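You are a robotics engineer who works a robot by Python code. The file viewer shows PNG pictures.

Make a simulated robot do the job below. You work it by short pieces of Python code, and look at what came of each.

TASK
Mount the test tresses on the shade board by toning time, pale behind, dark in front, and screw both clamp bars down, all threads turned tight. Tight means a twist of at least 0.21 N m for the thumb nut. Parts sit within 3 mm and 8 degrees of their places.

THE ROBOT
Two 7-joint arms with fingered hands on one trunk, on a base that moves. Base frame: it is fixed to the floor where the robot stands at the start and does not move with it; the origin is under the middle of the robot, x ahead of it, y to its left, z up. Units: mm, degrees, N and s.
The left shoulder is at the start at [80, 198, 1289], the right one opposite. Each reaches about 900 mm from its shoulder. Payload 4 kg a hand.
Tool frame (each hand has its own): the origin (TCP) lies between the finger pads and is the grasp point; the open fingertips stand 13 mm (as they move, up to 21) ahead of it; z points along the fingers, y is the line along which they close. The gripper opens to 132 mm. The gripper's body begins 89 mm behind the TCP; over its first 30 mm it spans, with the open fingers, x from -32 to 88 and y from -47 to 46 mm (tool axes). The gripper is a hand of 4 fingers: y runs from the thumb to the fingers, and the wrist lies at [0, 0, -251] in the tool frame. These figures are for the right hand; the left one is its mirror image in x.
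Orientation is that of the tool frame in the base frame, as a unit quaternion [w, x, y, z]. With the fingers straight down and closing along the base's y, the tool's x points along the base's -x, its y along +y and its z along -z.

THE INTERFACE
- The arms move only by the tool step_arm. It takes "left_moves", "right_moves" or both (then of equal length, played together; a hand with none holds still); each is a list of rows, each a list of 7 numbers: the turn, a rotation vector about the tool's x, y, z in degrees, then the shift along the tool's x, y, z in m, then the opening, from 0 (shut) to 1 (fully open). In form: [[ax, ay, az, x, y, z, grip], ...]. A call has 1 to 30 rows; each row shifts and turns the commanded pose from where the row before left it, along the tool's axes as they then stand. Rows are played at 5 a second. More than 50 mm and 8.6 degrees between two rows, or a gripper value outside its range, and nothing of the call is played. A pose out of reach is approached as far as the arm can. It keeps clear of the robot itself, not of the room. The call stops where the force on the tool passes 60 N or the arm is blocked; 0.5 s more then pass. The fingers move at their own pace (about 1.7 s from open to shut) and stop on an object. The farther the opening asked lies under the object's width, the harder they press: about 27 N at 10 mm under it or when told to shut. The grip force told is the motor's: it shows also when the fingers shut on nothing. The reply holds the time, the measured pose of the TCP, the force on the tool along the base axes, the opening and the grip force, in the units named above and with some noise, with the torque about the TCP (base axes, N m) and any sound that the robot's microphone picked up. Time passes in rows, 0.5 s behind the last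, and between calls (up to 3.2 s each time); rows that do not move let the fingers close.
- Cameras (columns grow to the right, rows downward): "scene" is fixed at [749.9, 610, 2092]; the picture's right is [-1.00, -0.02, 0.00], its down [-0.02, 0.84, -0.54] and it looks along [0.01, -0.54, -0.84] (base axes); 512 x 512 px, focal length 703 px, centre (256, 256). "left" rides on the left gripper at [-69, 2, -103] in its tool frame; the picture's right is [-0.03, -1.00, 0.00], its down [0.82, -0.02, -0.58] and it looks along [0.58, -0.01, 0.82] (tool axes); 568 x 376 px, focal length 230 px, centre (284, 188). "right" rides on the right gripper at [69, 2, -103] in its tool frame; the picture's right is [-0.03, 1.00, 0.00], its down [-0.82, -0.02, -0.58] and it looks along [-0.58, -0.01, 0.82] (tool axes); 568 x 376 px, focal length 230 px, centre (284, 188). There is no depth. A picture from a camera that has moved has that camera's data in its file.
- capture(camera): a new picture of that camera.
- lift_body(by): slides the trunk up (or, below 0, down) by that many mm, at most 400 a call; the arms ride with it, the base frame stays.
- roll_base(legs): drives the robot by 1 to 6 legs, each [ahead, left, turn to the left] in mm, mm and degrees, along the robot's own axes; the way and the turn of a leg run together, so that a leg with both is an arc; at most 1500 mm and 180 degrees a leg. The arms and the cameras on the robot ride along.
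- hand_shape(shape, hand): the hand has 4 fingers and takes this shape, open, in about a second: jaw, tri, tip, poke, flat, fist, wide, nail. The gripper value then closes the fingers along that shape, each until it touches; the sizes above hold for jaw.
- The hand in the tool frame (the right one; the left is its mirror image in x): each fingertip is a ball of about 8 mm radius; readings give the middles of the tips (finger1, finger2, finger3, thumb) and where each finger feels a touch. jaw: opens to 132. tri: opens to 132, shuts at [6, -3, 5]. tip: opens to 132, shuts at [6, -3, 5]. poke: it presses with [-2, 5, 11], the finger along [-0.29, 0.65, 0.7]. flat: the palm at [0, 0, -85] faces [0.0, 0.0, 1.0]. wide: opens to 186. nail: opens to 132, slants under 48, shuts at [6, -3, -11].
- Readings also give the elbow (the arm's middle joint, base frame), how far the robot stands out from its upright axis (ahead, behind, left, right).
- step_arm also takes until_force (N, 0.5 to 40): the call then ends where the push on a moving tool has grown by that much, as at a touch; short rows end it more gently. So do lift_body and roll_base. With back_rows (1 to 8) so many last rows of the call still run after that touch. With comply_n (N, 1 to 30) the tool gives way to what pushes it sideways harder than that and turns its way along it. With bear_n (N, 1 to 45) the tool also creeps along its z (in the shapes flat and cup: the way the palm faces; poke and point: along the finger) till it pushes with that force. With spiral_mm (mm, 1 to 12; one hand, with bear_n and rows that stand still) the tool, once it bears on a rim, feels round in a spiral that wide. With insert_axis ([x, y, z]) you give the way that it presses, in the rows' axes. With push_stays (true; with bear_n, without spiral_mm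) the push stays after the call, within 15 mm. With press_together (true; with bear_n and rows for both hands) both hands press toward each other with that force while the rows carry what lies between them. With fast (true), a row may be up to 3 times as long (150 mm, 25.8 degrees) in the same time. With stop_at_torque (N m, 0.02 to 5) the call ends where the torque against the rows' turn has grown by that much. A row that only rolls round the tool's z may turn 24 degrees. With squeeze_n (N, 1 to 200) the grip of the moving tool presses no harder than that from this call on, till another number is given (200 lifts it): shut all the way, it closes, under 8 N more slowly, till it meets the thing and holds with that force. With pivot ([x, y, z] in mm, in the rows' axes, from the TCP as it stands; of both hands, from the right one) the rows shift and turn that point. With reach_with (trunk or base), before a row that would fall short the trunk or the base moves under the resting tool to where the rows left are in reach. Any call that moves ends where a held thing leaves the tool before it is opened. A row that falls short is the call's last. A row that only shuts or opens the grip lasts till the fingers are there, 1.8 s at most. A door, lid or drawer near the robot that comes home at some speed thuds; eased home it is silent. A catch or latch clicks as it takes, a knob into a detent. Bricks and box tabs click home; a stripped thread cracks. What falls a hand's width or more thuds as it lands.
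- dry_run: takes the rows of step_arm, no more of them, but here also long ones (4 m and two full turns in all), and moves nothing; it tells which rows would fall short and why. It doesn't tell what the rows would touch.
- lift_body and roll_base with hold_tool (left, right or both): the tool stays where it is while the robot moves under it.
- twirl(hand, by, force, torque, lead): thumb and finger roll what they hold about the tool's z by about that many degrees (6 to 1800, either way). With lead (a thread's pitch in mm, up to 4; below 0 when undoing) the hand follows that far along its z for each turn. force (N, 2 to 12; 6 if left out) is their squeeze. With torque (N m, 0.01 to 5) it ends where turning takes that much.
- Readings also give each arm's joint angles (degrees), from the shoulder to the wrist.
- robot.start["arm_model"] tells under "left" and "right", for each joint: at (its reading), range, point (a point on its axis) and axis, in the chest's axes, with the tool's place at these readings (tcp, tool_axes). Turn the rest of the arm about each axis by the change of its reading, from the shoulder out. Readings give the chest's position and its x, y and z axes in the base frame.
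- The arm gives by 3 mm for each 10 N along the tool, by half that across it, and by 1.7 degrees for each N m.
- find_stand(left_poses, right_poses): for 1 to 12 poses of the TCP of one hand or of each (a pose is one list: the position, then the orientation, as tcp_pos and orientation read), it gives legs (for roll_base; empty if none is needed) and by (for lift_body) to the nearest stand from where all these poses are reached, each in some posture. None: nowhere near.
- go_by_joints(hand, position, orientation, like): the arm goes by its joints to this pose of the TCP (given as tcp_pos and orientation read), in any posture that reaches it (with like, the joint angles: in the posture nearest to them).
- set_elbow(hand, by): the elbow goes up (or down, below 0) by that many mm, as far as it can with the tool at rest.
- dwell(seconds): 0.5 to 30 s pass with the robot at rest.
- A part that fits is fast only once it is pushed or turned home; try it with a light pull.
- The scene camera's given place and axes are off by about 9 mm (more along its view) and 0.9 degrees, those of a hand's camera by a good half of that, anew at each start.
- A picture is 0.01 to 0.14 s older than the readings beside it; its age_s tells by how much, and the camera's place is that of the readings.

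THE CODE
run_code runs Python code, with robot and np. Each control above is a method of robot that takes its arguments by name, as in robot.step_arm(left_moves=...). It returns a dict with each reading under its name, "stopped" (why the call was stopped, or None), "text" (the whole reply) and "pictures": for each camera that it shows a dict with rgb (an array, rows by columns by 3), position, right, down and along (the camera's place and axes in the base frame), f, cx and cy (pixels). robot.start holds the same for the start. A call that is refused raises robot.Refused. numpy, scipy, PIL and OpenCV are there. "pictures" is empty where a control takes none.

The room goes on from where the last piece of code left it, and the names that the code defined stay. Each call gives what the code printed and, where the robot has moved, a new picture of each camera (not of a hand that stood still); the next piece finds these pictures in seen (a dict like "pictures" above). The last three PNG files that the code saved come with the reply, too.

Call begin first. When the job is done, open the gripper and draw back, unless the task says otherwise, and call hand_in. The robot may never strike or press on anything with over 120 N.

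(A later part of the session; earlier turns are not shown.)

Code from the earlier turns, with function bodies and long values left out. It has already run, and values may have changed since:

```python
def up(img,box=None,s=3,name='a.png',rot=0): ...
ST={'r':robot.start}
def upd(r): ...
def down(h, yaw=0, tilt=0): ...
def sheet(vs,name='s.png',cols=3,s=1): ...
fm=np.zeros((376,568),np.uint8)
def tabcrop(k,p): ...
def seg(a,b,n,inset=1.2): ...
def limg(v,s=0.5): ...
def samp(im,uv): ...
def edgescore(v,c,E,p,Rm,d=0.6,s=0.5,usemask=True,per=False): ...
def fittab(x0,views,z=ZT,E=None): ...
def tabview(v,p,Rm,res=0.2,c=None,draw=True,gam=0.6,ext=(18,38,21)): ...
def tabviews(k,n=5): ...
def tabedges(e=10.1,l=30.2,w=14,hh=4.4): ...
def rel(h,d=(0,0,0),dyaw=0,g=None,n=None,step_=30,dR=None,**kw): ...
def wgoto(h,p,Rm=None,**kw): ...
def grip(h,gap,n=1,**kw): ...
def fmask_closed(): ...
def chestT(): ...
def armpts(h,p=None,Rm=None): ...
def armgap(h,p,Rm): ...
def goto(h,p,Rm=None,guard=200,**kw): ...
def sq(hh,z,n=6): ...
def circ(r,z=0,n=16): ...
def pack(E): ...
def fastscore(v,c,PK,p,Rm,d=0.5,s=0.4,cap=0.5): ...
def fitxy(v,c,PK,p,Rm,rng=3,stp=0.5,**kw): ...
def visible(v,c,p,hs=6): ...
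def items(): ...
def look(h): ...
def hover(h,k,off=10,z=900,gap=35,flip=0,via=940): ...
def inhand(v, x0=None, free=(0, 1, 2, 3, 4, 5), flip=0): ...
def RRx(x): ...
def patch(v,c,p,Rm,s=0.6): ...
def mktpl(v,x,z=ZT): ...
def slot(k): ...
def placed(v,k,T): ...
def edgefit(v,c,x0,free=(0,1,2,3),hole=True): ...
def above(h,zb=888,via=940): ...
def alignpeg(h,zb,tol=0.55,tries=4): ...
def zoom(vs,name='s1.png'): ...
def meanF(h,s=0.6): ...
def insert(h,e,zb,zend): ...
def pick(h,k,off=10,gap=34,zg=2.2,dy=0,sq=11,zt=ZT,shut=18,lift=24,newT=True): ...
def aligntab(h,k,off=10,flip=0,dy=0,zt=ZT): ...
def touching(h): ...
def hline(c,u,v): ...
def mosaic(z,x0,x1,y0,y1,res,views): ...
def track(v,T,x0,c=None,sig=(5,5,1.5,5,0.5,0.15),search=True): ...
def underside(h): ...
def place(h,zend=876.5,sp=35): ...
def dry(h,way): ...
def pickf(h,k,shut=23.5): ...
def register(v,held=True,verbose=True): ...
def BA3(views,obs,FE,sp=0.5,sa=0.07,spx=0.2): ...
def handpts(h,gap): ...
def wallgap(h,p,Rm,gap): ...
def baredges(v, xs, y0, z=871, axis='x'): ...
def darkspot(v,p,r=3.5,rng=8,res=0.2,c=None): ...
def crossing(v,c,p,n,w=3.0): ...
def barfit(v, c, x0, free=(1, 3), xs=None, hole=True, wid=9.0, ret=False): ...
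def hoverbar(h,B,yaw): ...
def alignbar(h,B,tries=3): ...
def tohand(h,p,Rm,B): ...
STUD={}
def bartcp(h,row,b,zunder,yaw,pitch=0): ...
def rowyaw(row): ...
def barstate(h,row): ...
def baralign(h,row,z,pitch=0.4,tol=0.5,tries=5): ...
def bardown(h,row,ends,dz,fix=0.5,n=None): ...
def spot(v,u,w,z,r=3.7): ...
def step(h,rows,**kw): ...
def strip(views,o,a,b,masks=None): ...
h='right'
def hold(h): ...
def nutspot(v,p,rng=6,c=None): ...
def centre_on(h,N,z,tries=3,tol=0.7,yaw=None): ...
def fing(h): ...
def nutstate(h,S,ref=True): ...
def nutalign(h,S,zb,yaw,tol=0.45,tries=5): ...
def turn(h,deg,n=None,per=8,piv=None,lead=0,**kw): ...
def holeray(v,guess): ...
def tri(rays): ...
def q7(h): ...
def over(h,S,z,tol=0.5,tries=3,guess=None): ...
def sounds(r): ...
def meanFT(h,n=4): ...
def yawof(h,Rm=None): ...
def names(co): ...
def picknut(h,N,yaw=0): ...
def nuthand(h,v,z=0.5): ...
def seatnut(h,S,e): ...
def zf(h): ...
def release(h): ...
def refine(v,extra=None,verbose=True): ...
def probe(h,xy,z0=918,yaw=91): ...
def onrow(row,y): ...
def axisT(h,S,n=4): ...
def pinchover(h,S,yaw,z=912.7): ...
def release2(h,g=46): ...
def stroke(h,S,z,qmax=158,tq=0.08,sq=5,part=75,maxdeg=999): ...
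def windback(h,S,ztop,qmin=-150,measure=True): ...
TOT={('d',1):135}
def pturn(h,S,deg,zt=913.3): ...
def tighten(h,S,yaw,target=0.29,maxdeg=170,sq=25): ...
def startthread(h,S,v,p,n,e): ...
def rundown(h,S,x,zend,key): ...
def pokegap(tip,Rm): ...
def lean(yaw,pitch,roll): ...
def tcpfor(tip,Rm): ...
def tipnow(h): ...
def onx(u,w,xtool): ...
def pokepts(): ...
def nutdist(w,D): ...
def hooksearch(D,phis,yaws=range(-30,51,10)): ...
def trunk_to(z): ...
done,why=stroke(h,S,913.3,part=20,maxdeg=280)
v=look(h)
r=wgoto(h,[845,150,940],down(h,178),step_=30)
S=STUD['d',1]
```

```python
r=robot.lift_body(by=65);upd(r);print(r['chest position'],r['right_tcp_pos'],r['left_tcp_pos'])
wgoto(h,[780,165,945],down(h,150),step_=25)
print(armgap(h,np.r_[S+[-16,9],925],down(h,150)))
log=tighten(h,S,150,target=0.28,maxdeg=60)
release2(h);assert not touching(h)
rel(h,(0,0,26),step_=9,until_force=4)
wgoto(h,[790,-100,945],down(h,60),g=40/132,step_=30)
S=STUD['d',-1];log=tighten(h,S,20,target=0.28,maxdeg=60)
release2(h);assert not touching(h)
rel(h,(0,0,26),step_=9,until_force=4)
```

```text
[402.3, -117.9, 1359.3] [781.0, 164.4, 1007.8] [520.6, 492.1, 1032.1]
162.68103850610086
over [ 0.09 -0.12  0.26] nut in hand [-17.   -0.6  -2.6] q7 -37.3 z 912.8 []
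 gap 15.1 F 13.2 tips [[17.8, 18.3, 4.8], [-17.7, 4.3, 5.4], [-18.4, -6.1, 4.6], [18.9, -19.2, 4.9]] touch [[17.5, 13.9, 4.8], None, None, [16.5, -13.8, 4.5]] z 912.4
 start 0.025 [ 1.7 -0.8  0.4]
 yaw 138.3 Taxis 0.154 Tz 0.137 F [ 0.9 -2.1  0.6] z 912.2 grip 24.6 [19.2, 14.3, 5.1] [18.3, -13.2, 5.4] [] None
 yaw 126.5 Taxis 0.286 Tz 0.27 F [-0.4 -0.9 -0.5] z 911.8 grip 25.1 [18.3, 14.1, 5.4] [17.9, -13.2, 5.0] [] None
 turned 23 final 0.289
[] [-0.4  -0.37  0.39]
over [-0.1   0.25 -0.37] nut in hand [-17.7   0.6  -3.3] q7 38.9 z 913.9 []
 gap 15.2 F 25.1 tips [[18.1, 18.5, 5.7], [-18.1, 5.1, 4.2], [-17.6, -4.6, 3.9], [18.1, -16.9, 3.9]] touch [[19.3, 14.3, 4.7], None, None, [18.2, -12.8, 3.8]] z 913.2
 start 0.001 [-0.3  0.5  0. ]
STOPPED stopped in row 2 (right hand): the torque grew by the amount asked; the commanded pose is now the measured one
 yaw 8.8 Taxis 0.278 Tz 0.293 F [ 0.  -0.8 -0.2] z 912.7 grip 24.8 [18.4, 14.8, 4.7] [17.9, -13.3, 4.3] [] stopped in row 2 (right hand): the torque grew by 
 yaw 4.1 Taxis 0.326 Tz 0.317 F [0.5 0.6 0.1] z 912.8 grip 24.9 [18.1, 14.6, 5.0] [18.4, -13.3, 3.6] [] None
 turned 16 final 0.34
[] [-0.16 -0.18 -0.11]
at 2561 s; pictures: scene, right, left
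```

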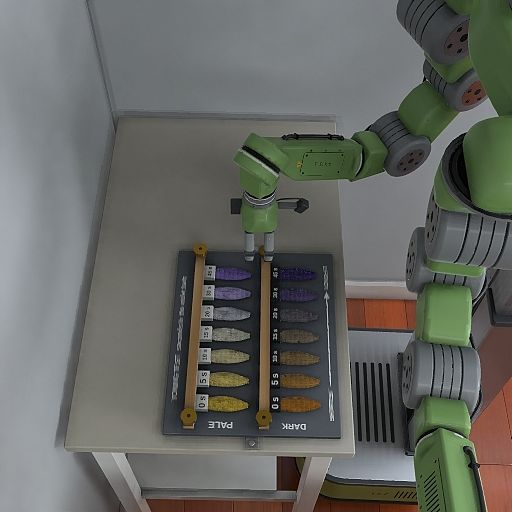

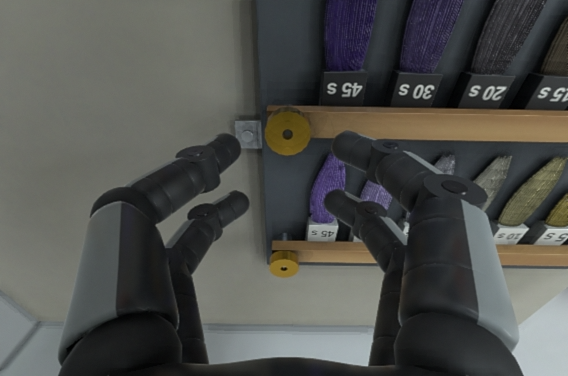

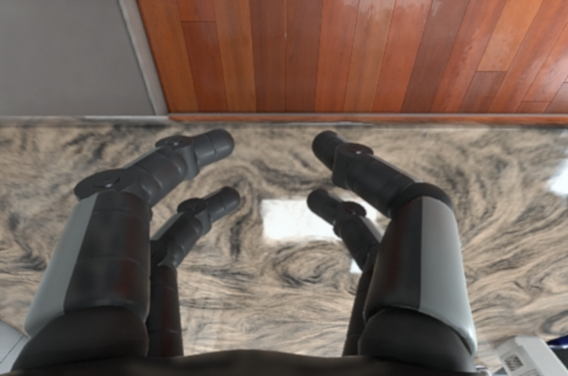

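```python
wgoto(h,[800,-60,948],down(h,80),g=40/132,step_=30)
wgoto(h,[770,140,945],down(h,140),step_=30)
S=STUD['d',1]
v=pinchover(h,S,140,z=913.5);assert not touching(h)
grip(h,2,2,squeeze_n=25);grip(h,2,6);grip(h,2,3);fing(h);print(axisT(h,S))
for i in range(6):
    t,F=pturn(h,S,8 if i==0 else 5,zt=913.5)
    if t>0.305 or zf(h)<911.4: break
print(axisT(h,S,6))
release2(h);assert not touching(h)
rel(h,(0,0,30),step_=10,until_force=4)
vs=[]
for pp,yw in [((800,110,965),180),((800,-100,965),180),((800,-90,965),90),((790,-80,965),0),((790,90,965),0)]:
    wgoto(h,pp,down(h,yw),g=1.0,step_=30);v=look(h);v['fm']=np.zeros_like(fm);refine(v);vs.append(v)
sheet(vs,'z1.png',2,1.6)
```

```text
over [0.31 0.23 0.02] nut in hand [-17.3  -0.8  -3.2] q7 -25.9 z 913.9 []
 gap 15.4 F 25.2 tips [[18.6, 17.7, 4.9], [-17.5, 4.7, 3.9], [-18.7, -5.3, 4.4], [18.4, -18.7, 5.2]] touch [[19.4, 13.0, 4.5], None, None, [18.3, -13.9, 4.6]] z 913.6
(np.float64(-0.044982399622361856), array([-0.6 ,  0.5 ,  0.35]), array([ 0.0075,  0.045 , -0.045 ]))
 yaw 132.5 Taxis 0.148 Tz 0.14 F [-0.1 -0.5 -0. ] z 913.2 grip 25.2 [17.8, 13.3, 4.8] [18.1, -13.7, 5.2] [] None
 yaw 127.5 Taxis 0.293 Tz 0.29 F [ 0.1 -0.4 -0.2] z 912.2 grip 25.1 [17.7, 13.2, 4.7] [17.8, -13.6, 5.1] [] None
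 yaw 122.8 Taxis 0.32 Tz 0.33 F [ 0.6  0.1 -2.9] z 914.3 grip 24.8 [17.8, 13.2, 4.7] [18.1, -14.2, 5.4] [] None
(np.float64(0.31865175965264797), array([ 0.35      ,  0.45      , -2.98333333]), array([0.09833333, 0.08      , 0.32833333]))
[] [-0.45 -0.03  0.22]
  refine [ 0.32 -0.52 -0.27 -0.03 -0.01  0.1 ] ['d5', 'p0', 'p10', 'p15', 'p20', 'p5', 'w1'] res 0.06
  refine [ 0.1  -0.01  0.71  0.05 -0.04  0.01] ['d30', 'd45', 'p10', 'p15', 'p20', 'p30', 'p45'] res 0.11
  refine [ 0.05 -0.43  0.13  0.07 -0.01  0.06] ['d10', 'd15', 'd20', 'd30', 'd45', 'p10', 'p15', 'p20', 'p30', 'p45', 't0', 't1', 't2', 't3', 't4', 't5', 't6'] res 0.13
  refine [-0.92 -0.31  0.01  0.02  0.03  0.02] ['d20', 'd30', 'd45', 'p0', 'p15', 'p20', 'p30', 'p45', 't2', 't4'] res 0.16
  refine [ 0.58 -0.58 -0.68 -0.08  0.05  0.03] ['d10', 'd15', 'd20', 'd5', 'p0', 'p10', 'p15', 'p45', 'p5', 't4', 't6', 't7', 't8', 'w1'] res 0.07
at 2608 s; pictures: scene, right, z1.png
```

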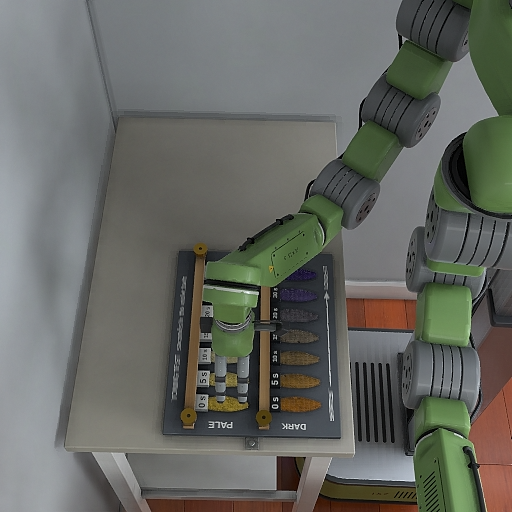

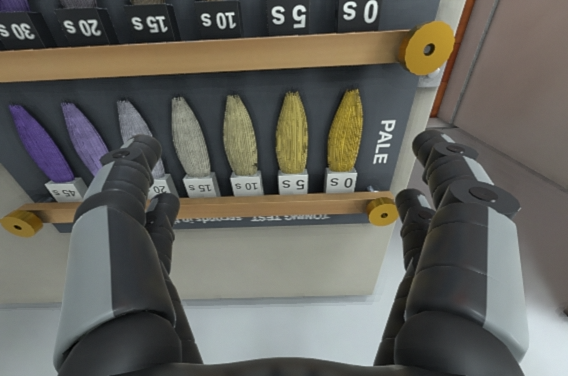

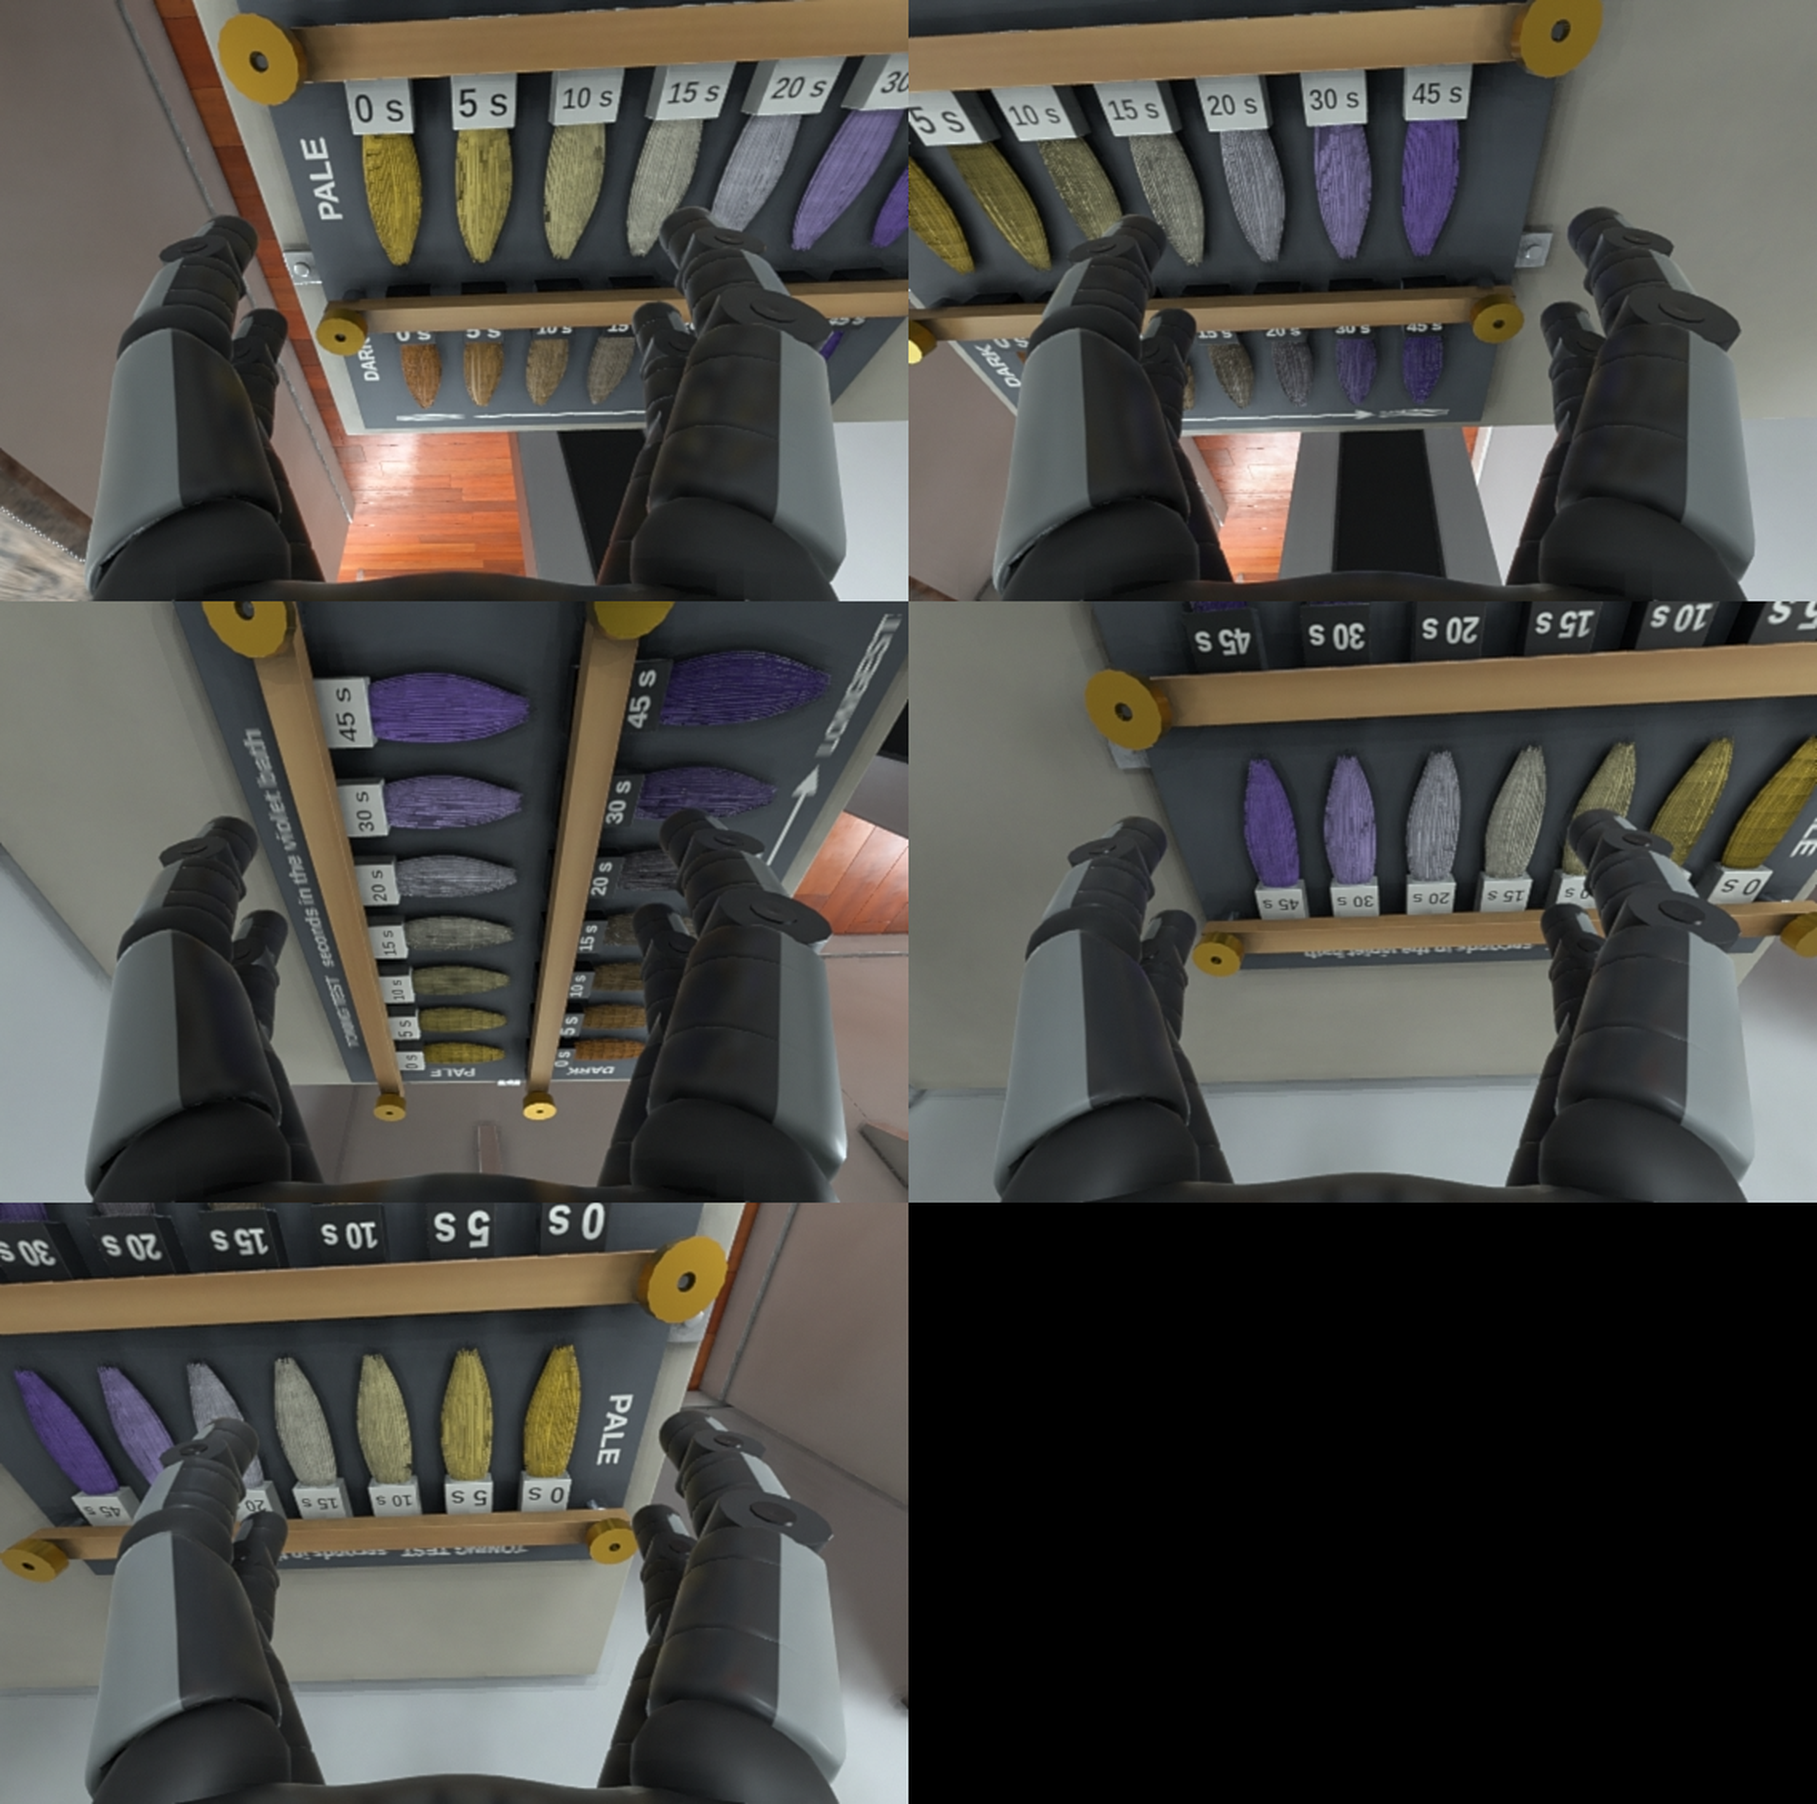

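```python
wgoto(h,[820,-150,1000],down(h,0),g=1.0,step_=35)
wgoto(h,[850,-370,1010],down(h,0),g=1.0,step_=35)
grip('left',132,4)
r=robot.dwell(seconds=3);upd(r);print(r['text'])
sc=robot.capture(camera='scene')['pictures']['scene']['rgb'];up(sc,(150,230,350,460),5,'z1.png')
```

```text
clock: 2617.7
left_tcp_pos: [520.0, 492.4, 1031.7]
left_orientation: [-0.002, 0.706, 0.708, 0.001]
left_wrist_force: [0.3, -0.5, -1.0]
left_mean force: [-0.03, -0.03, 0.02]
left_ft_torque: [0.01, 0.0, -0.03]
left_finger_gap: 131.2
left_gripper_force: 0.1
left_shape: tip
left_fingertips: [[-17.6, 73.6, 4.6], [17.2, 74.5, 4.8], [18.5, -74.5, 4.2], [-17.9, -73.8, 4.9]]
left_joint angles: [84.6, -13.9, 79.4, 50.8, 112.0, 157.1, 27.4]
left_elbow: [493.5, 202.8, 1182.8]
right_tcp_pos: [852.1, -370.6, 1011.4]
right_orientation: [0.0, 0.0, 1.0, -0.001]
right_wrist_force: [0.4, -0.5, 0.1]
right_mean force: [0.0, -0.11, 0.08]
right_ft_torque: [0.03, 0.02, 0.02]
right_finger_gap: 131.3
right_gripper_force: 0.1
right_shape: tip
right_fingertips: [[18.0, 74.4, 5.4], [-18.6, 73.5, 4.9], [-17.7, -74.4, 5.0], [19.8, -73.6, 6.0]]
right_joint angles: [8.1, -25.2, 78.3, 63.7, 110.2, 159.0, 12.3]
right_elbow: [564.6, -330.9, 1158.7]
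trunk travel left (down, up): [-791.0, 49.0]
robot x, y, heading: [398.5, -120.4, 0.1]
stands out: [504.0, 275.0, 673.0, 332.0]
chest position: [401.9, -119.7, 1381.9]
chest axes: [[1.0, 0.0014, -0.001], [-0.0014, 1.0, -0.0009], [0.001, 0.0009, 1.0]]
stops so far: 3, the hardest at 64 N
at 2618 s; pictures: scene, right, left, z1.png
```

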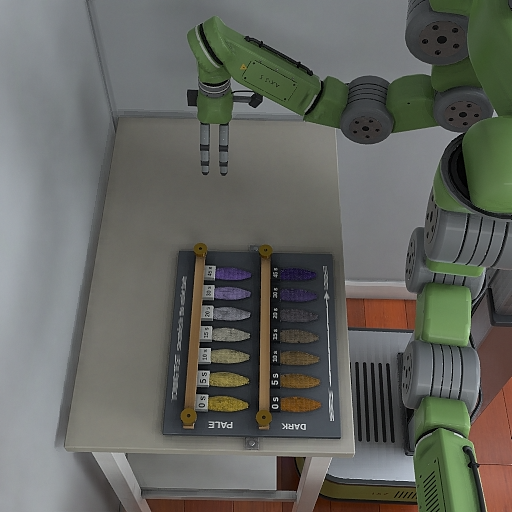

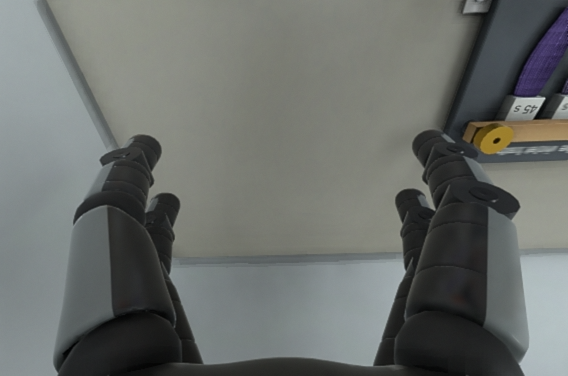

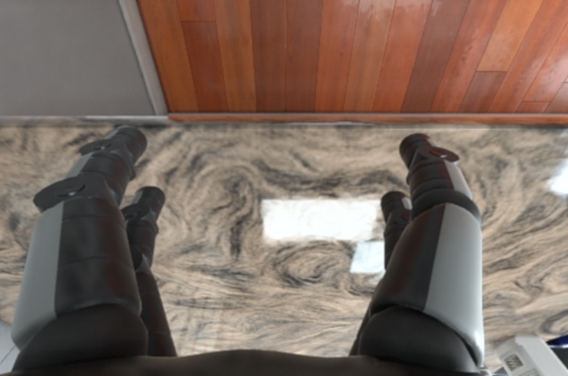

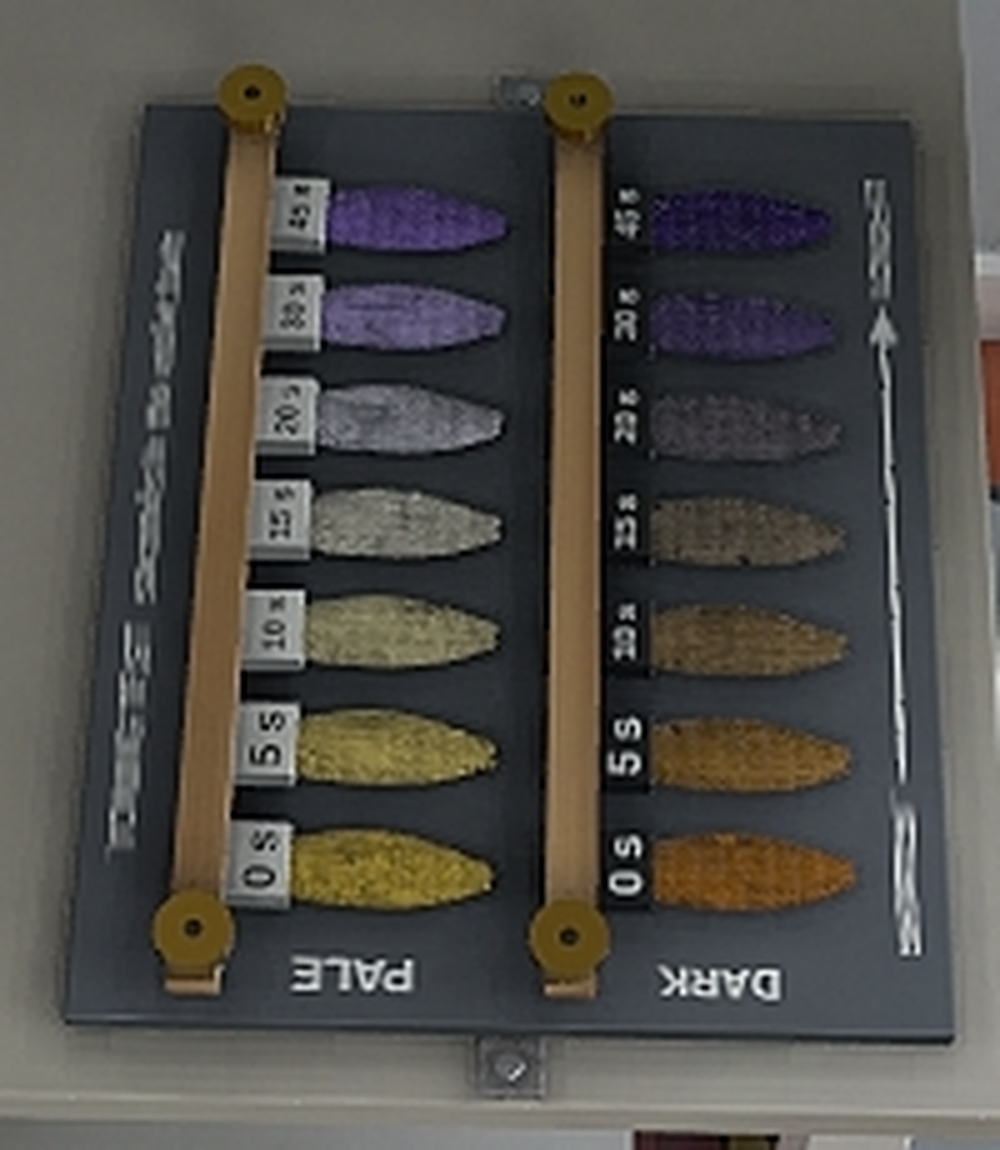

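Request:
hand_in()

```text
Handed in.
```

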